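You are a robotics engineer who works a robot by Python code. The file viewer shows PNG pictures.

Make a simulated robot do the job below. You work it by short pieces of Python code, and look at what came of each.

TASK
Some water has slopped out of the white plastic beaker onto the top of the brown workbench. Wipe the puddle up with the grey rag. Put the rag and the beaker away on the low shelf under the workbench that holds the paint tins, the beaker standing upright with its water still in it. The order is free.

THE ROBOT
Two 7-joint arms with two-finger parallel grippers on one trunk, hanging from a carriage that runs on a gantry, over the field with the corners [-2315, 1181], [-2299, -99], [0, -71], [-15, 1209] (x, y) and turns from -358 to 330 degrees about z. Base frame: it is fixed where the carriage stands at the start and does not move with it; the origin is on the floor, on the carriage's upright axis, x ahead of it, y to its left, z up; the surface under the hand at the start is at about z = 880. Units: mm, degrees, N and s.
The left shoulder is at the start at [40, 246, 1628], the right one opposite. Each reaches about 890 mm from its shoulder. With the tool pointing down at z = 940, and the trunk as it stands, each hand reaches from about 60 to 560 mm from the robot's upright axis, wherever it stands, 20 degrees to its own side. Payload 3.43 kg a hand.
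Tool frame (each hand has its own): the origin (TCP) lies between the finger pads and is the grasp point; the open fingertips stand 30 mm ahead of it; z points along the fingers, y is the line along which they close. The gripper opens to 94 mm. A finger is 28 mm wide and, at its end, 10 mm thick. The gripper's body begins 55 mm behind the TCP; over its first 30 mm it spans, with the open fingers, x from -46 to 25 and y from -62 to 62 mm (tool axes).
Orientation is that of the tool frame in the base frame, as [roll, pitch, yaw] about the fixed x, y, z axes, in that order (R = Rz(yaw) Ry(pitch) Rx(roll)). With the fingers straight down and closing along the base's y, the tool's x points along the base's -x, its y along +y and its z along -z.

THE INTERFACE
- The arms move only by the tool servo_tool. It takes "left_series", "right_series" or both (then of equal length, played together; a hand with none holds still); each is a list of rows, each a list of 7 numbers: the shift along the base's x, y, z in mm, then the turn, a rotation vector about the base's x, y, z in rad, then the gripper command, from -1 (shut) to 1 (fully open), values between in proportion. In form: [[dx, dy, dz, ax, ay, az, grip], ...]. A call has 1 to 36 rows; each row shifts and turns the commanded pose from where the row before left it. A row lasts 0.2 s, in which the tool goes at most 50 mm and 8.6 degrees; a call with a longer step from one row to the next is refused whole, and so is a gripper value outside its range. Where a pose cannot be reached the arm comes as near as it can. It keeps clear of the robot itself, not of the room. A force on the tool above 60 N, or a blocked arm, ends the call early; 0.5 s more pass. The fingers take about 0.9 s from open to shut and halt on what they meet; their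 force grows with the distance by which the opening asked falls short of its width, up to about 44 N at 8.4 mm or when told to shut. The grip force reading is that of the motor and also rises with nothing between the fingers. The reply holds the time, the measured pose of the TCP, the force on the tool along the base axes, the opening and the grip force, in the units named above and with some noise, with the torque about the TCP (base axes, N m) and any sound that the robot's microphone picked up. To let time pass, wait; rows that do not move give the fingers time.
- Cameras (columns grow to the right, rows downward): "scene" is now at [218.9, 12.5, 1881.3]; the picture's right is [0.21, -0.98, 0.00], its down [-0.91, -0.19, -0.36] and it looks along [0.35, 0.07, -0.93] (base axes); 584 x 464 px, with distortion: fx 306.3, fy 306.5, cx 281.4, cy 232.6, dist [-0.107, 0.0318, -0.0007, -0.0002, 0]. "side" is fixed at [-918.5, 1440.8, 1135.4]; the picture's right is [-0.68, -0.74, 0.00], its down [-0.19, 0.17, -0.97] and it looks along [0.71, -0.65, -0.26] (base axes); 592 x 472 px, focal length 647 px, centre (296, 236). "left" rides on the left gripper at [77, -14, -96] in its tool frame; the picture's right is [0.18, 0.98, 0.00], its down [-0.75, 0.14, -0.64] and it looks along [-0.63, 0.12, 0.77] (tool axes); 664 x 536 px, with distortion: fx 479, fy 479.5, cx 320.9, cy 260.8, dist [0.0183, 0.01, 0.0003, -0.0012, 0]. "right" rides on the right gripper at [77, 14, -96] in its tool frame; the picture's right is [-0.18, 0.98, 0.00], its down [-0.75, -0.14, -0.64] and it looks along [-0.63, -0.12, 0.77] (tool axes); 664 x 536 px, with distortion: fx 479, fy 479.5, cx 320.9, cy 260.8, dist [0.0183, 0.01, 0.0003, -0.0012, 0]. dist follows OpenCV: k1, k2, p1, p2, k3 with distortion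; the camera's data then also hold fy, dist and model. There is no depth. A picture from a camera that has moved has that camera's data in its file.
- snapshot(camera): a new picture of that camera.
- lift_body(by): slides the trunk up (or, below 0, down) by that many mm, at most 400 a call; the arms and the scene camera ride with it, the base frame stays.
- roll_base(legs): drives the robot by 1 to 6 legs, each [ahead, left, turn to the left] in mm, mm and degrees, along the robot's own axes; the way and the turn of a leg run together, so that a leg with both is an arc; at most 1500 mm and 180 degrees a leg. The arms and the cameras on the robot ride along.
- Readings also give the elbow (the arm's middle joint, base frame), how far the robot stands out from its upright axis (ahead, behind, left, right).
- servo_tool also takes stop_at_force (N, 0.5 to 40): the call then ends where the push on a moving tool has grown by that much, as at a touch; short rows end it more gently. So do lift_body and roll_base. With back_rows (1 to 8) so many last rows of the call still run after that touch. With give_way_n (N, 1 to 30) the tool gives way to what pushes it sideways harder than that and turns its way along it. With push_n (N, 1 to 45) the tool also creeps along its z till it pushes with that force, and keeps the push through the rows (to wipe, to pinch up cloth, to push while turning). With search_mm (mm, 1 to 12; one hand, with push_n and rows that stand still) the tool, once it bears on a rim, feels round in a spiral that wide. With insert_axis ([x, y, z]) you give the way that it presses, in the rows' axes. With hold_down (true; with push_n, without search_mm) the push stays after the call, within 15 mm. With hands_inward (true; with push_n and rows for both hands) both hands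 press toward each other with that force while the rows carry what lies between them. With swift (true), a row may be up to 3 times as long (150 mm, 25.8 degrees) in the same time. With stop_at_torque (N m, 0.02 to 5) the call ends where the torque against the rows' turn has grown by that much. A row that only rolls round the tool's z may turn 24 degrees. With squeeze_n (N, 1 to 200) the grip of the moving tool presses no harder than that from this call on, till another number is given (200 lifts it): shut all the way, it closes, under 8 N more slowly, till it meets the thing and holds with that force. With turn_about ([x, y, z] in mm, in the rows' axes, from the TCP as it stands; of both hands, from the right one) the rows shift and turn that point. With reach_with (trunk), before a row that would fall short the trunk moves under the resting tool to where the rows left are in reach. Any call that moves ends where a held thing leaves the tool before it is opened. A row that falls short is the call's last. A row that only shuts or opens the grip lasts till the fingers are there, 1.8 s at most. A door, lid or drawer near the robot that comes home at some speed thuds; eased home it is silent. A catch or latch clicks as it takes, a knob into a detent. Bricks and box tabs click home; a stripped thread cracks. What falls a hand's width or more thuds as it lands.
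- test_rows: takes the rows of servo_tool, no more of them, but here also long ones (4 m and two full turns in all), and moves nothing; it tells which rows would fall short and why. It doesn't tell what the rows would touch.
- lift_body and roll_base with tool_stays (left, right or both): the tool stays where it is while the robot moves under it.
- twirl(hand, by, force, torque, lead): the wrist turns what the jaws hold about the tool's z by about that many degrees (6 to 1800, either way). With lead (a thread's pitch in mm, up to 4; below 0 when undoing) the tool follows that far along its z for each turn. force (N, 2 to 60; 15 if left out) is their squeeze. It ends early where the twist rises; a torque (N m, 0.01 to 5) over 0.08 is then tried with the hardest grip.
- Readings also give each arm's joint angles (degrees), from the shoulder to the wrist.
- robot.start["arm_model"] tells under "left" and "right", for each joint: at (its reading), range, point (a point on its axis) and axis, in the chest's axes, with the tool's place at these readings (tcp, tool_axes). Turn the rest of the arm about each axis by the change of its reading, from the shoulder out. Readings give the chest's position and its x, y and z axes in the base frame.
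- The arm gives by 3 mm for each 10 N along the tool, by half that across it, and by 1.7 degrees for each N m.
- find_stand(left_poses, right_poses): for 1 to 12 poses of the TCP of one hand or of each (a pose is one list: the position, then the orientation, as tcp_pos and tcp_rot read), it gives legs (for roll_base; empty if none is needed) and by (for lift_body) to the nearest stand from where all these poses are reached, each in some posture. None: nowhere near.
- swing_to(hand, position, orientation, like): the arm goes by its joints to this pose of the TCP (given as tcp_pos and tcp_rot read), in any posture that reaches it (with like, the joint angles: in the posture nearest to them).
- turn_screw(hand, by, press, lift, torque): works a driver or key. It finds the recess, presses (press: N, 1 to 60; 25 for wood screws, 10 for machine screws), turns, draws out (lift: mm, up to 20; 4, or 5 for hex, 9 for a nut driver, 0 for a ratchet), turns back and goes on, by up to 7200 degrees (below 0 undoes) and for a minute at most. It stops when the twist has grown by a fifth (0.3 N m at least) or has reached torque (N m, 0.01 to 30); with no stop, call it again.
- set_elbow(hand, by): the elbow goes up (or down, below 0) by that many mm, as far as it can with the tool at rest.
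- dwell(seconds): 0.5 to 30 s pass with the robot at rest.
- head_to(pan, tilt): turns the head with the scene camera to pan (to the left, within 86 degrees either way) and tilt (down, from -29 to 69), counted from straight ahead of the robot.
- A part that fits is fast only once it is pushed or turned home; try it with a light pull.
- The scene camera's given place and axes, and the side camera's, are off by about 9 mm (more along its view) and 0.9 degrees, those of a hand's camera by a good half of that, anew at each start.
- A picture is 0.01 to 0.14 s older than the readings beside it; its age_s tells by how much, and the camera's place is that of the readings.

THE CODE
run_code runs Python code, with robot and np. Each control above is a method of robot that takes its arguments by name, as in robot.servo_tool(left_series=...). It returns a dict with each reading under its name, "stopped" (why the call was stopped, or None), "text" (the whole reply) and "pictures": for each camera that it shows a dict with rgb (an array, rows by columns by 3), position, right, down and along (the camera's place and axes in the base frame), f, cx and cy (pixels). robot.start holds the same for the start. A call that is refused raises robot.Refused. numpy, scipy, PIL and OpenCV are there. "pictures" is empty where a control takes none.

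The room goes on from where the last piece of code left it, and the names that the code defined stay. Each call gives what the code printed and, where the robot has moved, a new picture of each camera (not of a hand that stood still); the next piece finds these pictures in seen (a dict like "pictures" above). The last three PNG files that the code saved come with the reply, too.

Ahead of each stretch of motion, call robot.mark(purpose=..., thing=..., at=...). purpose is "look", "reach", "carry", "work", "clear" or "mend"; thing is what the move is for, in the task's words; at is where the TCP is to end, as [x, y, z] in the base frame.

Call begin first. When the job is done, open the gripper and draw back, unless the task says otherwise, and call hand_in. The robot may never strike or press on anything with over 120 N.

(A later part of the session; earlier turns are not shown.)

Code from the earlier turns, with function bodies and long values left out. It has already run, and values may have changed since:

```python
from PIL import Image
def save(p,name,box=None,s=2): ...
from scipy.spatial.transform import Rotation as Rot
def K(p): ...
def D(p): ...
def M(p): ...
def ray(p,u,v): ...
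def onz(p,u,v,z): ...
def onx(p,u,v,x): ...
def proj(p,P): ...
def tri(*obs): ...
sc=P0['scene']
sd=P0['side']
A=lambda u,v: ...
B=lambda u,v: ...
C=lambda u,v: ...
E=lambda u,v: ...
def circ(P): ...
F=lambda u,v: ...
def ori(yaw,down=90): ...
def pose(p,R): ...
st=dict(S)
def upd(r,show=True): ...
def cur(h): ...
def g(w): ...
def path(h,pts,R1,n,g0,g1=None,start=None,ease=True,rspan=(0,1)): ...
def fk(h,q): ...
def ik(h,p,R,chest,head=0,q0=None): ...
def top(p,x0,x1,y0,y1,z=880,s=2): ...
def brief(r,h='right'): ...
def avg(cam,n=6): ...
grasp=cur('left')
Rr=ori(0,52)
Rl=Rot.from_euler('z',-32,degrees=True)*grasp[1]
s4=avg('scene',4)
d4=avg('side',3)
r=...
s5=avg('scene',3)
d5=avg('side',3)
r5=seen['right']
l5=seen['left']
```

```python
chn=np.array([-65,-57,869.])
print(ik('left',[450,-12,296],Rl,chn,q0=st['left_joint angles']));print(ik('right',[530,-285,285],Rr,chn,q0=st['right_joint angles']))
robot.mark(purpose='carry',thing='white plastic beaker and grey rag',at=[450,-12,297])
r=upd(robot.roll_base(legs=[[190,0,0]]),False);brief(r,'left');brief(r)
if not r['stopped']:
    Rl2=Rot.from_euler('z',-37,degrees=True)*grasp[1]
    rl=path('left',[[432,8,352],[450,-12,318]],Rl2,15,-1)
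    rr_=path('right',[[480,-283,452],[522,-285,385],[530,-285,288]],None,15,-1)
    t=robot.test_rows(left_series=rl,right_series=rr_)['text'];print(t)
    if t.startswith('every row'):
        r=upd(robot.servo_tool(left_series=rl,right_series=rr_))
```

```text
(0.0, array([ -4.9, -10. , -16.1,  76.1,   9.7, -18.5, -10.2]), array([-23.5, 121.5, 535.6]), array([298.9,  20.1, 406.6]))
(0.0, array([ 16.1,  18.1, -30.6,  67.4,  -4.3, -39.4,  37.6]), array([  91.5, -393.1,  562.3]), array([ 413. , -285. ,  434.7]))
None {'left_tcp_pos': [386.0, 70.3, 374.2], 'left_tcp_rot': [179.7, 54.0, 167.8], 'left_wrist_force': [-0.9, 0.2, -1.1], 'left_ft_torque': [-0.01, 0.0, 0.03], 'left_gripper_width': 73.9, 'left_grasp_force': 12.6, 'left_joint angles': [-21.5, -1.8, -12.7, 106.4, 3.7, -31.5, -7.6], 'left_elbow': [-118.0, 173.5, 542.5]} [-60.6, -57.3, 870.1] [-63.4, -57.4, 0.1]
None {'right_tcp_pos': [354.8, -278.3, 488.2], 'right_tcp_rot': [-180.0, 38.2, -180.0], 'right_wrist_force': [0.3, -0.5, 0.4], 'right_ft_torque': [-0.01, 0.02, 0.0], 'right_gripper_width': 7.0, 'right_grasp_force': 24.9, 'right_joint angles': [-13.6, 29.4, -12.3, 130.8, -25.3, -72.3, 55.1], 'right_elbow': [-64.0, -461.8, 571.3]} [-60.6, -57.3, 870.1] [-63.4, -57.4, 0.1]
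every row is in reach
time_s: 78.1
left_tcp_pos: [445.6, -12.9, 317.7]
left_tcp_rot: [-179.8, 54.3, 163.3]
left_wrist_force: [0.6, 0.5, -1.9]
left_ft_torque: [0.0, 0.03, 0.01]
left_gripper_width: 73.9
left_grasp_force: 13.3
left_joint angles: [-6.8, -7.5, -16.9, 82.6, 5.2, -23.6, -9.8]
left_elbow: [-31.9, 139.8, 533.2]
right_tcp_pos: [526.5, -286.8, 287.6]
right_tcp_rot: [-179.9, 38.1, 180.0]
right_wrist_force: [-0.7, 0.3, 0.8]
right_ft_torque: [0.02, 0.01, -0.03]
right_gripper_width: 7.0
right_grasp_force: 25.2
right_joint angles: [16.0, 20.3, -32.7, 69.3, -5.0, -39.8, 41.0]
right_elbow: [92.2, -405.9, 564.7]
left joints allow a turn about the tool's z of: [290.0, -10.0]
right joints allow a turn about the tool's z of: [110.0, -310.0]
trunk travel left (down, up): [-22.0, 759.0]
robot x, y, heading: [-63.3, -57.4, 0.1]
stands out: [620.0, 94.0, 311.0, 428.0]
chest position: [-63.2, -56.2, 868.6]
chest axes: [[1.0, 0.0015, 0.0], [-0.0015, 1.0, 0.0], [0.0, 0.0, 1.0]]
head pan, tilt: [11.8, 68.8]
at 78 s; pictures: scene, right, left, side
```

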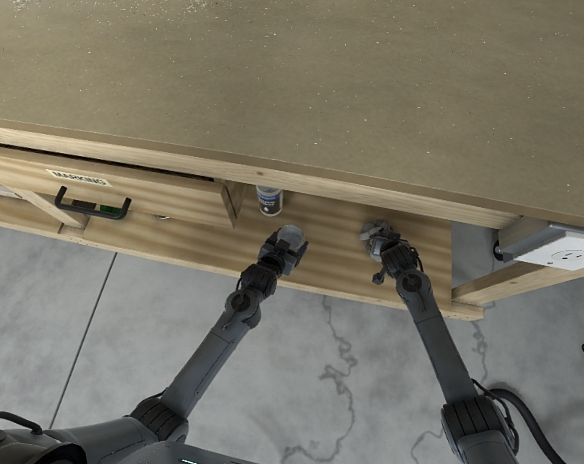

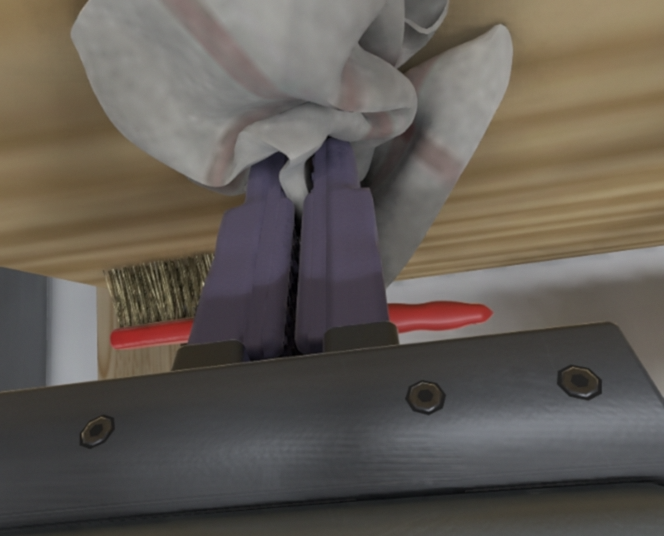

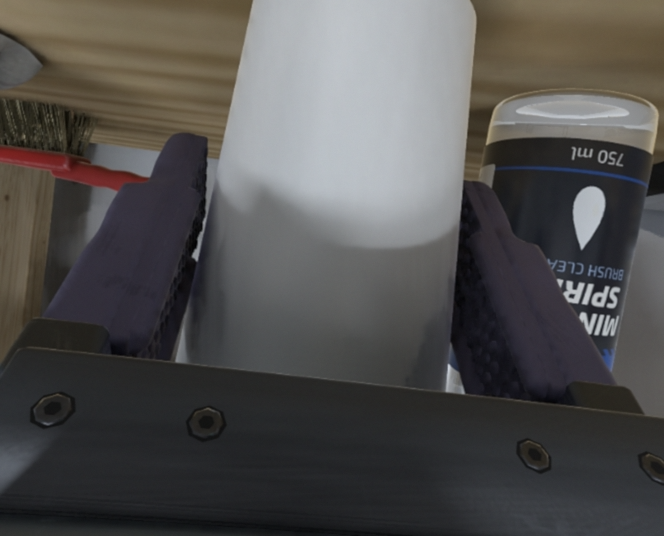

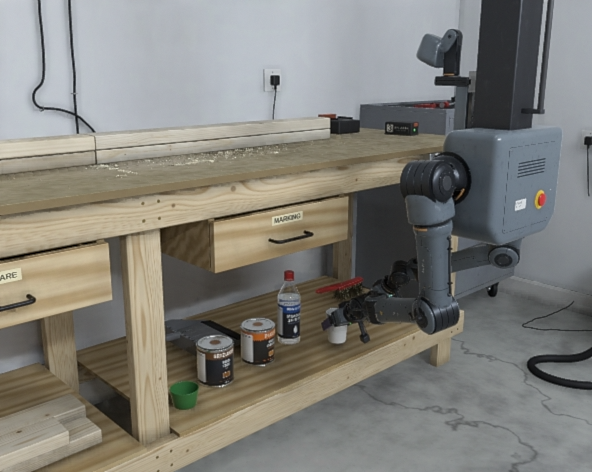

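```python
robot.mark(purpose='carry',thing='white plastic beaker',at=[446,-13,297])
r=upd(robot.servo_tool(left_series=[[0,0,-4,0,0,0,-1]]*2+[[0,0,-2,0,0,0,-1]]*14,stop_at_force=2.5),False);brief(r,'left')
save(avg('side',2),'a.png',(260,250,440,380),6)
```

```text
stopped in row 10 (left hand): the force on the tool changed by as much as was asked; the commanded pose now lies on the row's line, as far along as the tool got {'left_tcp_pos': [448.0, -12.4, 298.9], 'left_tcp_rot': [-179.9, 54.3, 163.2], 'left_wrist_force': [-0.1, -0.4, 1.3], 'left_ft_torque': [0.0, 0.0, 0.01], 'left_gripper_width': 73.9, 'left_grasp_force': 12.3, 'left_joint angles': [-5.2, -7.6, -16.6, 77.7, 4.7, -20.3, -9.2], 'left_elbow': [-25.8, 138.6, 531.9]} [-63.2, -56.2, 868.6] [-63.3, -57.4, 0.1]
at 81 s; pictures: scene, left, side, a.png
```

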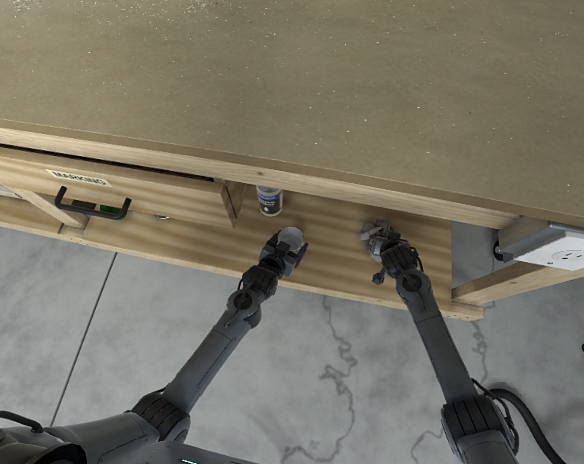

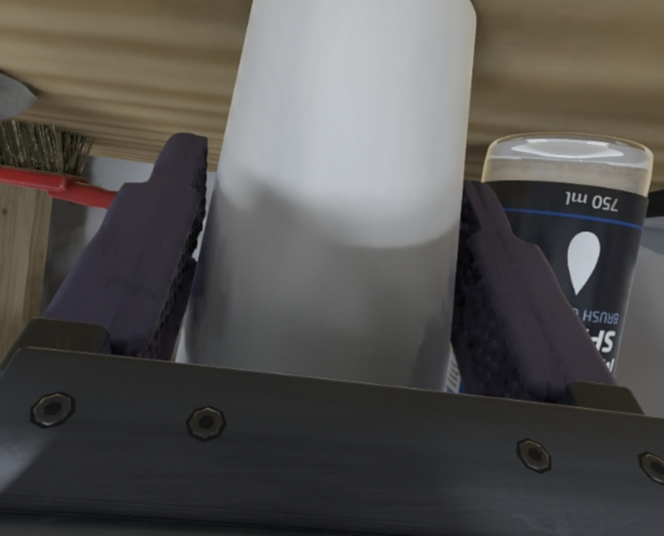

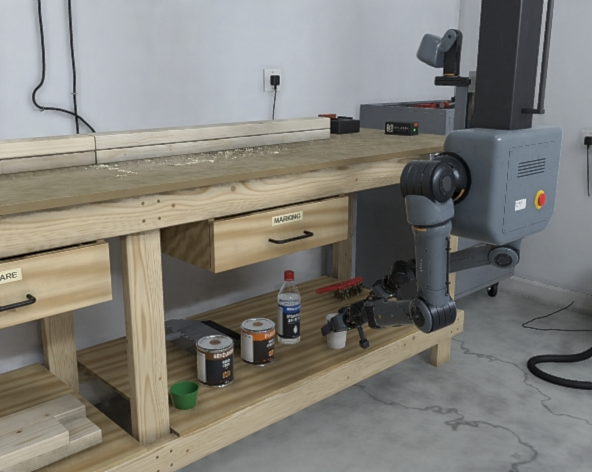

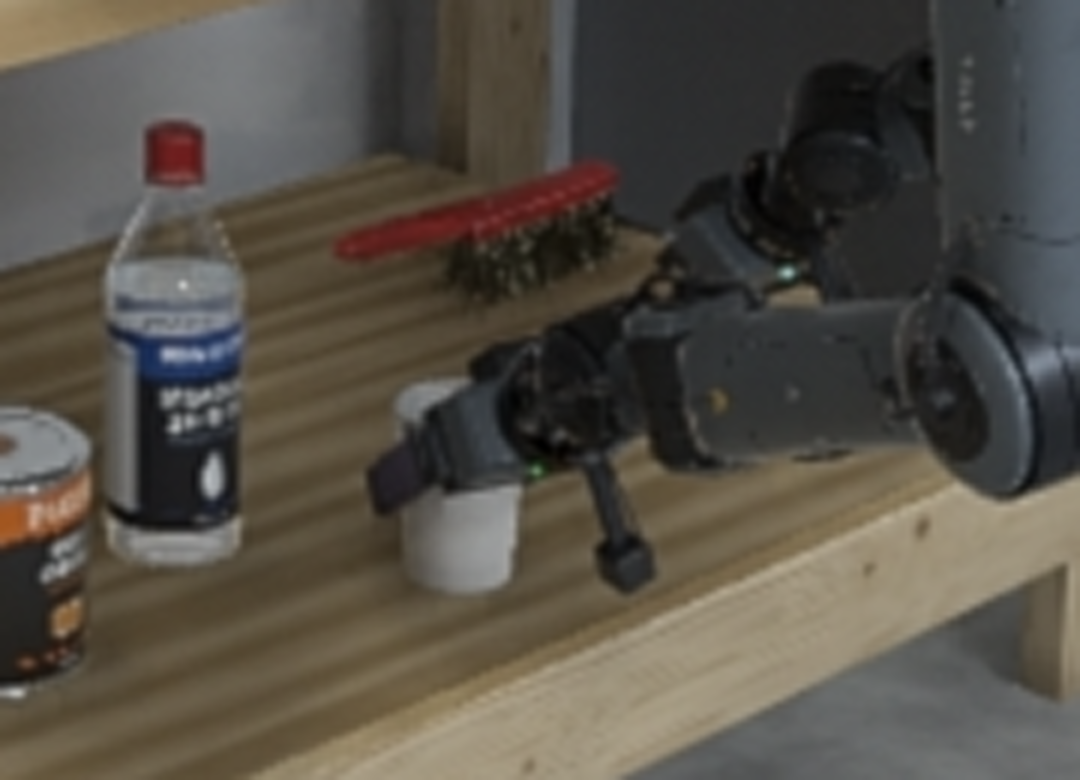

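```python
pL,RL=cur('left');pR,RR=cur('right');zl=RL.apply([0,0,1]);zr=RR.apply([0,0,1])
eL=pL-125*zl+np.array([-85,35,22]);eR=np.array([330,-287,440.])
robot.mark(purpose='clear',thing='white plastic beaker and grey rag',at=[float(x) for x in eL])
r=upd(robot.servo_tool(left_series=[[0,0,0,0,0,0,1]]*2,right_series=[[0,0,0,0,0,0,g(75)]]*2),False);brief(r,'left');brief(r)
if r['left_gripper_width']>90 and r['right_gripper_width']>60:
    rl=path('left',[pL-60*zl,pL-125*zl,eL],None,12,1)
    rr_=path('right',[pR+np.array([-35,0,65]),pR+np.array([-95,0,120]),eR],None,12,g(75))
    t=robot.test_rows(left_series=rl,right_series=rr_)['text'];print(t)
    if t.startswith('every row'): r=upd(robot.servo_tool(left_series=rl,right_series=rr_))
```

```text
None {'left_tcp_pos': [445.8, -11.9, 298.0], 'left_tcp_rot': [-179.8, 54.3, 162.9], 'left_wrist_force': [-0.1, 1.4, -0.9], 'left_mean force': [-0.16, 0.16, -0.15], 'left_ft_torque': [-0.03, 0.0, 0.02], 'left_gripper_width': 93.8, 'left_grasp_force': 0.0, 'left_joint angles': [-5.4, -7.3, -16.5, 78.0, 4.0, -20.4, -9.1], 'left_elbow': [-22.7, 138.8, 533.2]} [-63.2, -56.1, 868.6] [-63.3, -57.4, 0.1]
None {'right_tcp_pos': [526.5, -286.4, 287.7], 'right_tcp_rot': [180.0, 38.1, 180.0], 'right_wrist_force': [0.0, 0.3, -0.6], 'right_mean force': [0.04, -0.14, 0.07], 'right_ft_torque': [0.02, 0.0, 0.0], 'right_gripper_width': 74.9, 'right_grasp_force': 0.0, 'right_joint angles': [16.0, 20.3, -32.7, 69.3, -5.1, -39.9, 41.0], 'right_elbow': [92.2, -405.9, 564.7]} [-63.2, -56.1, 868.6] [-63.3, -57.4, 0.1]
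every row is in reach
time_s: 84.8
left_tcp_pos: [265.5, 53.0, 394.0]
left_tcp_rot: [-179.9, 54.3, 162.8]
left_wrist_force: [-0.3, 0.4, 0.2]
left_ft_torque: [-0.04, 0.03, 0.0]
left_gripper_width: 93.8
left_grasp_force: 0.0
left_joint angles: [-39.7, 4.0, -18.1, 120.5, 4.9, -26.8, -9.5]
left_elbow: [-216.0, 203.1, 586.0]
right_tcp_pos: [330.3, -288.5, 440.7]
right_tcp_rot: [180.0, 38.1, 180.0]
right_wrist_force: [0.0, 0.1, -0.8]
right_ft_torque: [-0.01, 0.04, 0.04]
right_gripper_width: 74.9
right_grasp_force: 0.2
right_joint angles: [-16.2, 41.5, -25.1, 127.8, -0.7, -63.9, 48.0]
right_elbow: [-70.9, -516.4, 607.5]
left joints allow a turn about the tool's z of: [190.0, -50.0]
right joints allow a turn about the tool's z of: [120.0, -310.0]
trunk travel left (down, up): [-22.0, 759.0]
robot x, y, heading: [-63.3, -57.4, 0.1]
stands out: [422.0, 229.0, 325.0, 542.0]
chest position: [-63.2, -56.1, 868.6]
chest axes: [[1.0, 0.0015, 0.0], [-0.0015, 1.0, 0.0001], [0.0, -0.0001, 1.0]]
head pan, tilt: [11.8, 68.8]
at 85 s; pictures: scene, right, left, side
```

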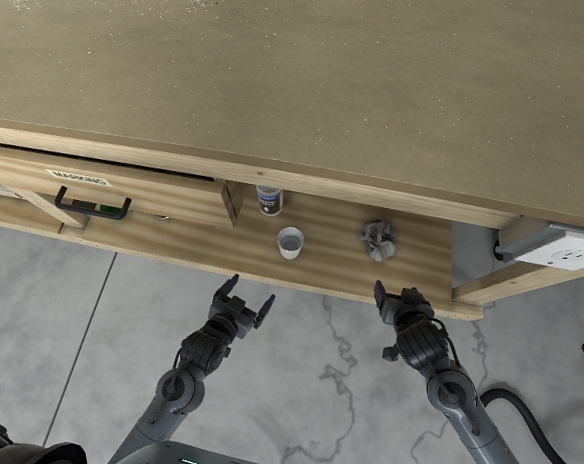

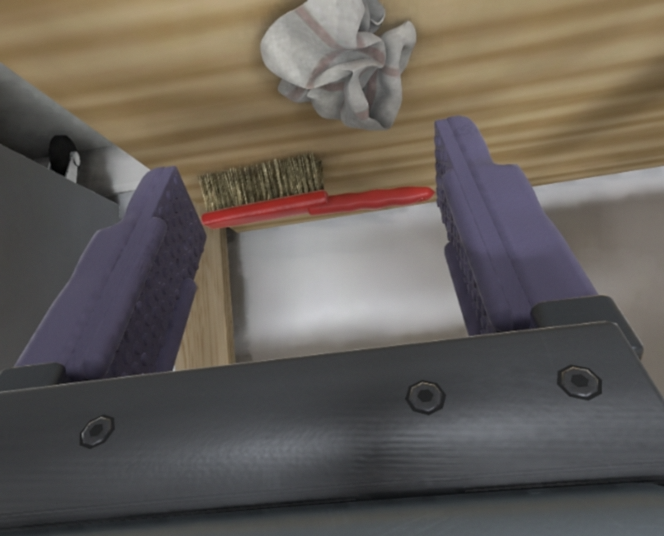

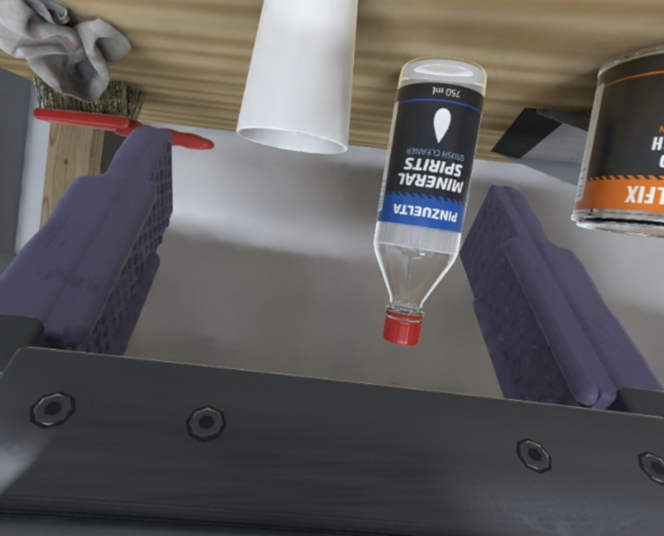

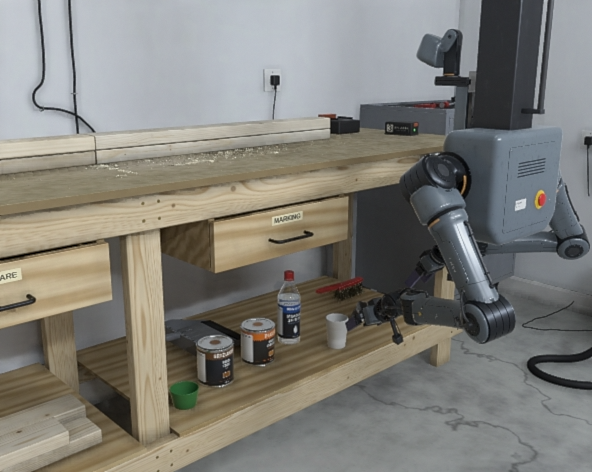

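```python
s6=avg('scene',4);d6=avg('side',3)
Image.fromarray(top(s6,320,580,-80,300,s=3)).save('a.png')
save(s6,'b.png',(240,180,420,300),7)
save(np.vstack([np.asarray(sd['rgb'])[110:190,100:430],d6['rgb'][110:190,100:430]]),'c.png',s=4)
```

```text
at 85 s; pictures: a.png, b.png, c.png
```

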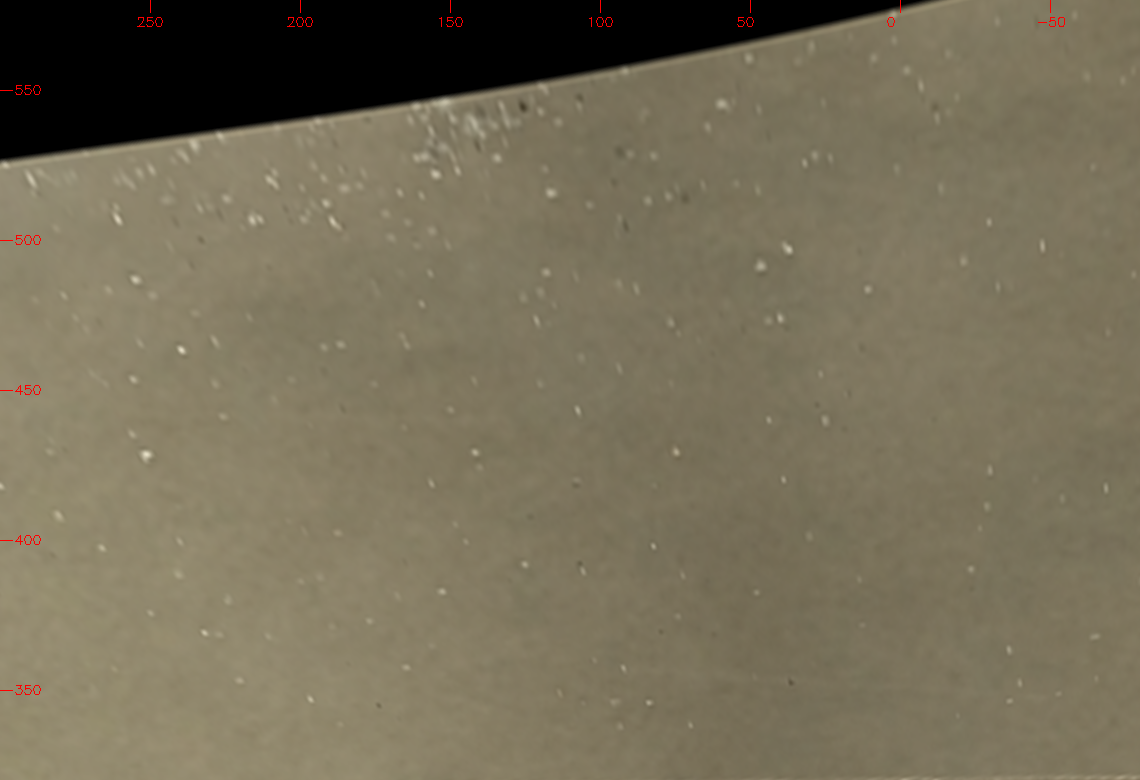

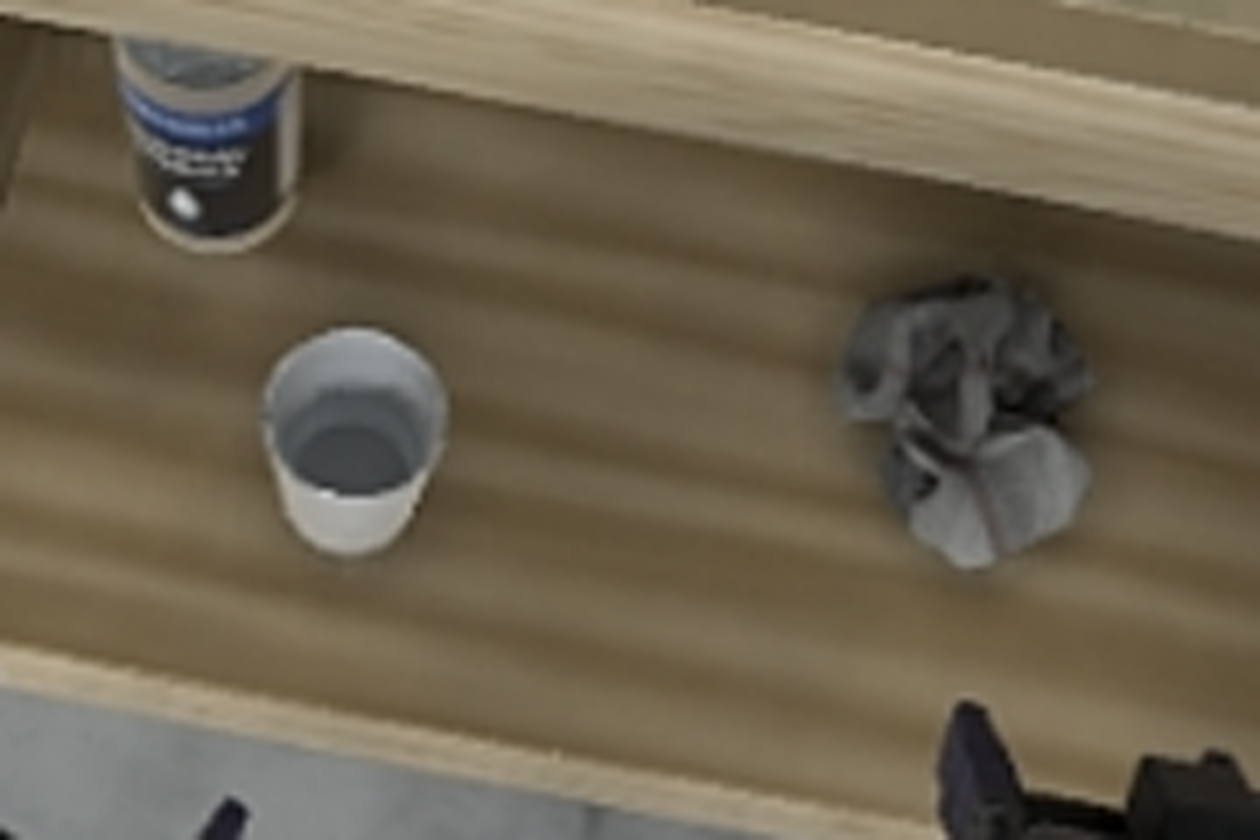

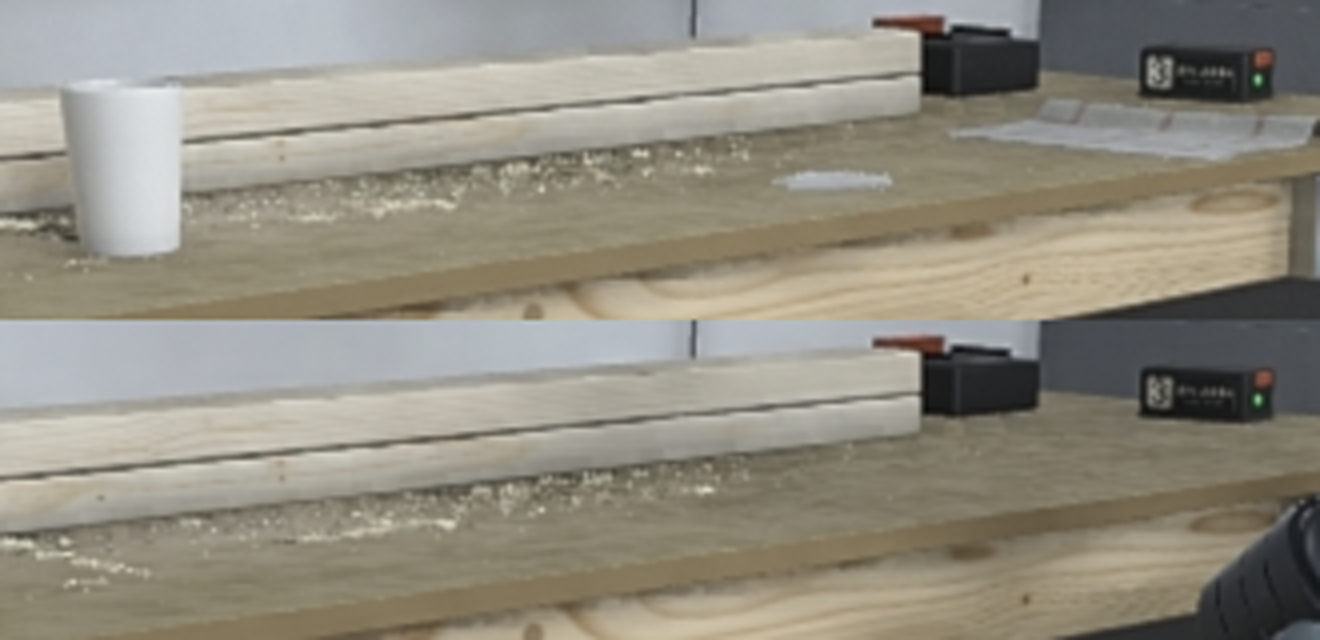

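Request:
hand_in()

```text
Handed in.
```

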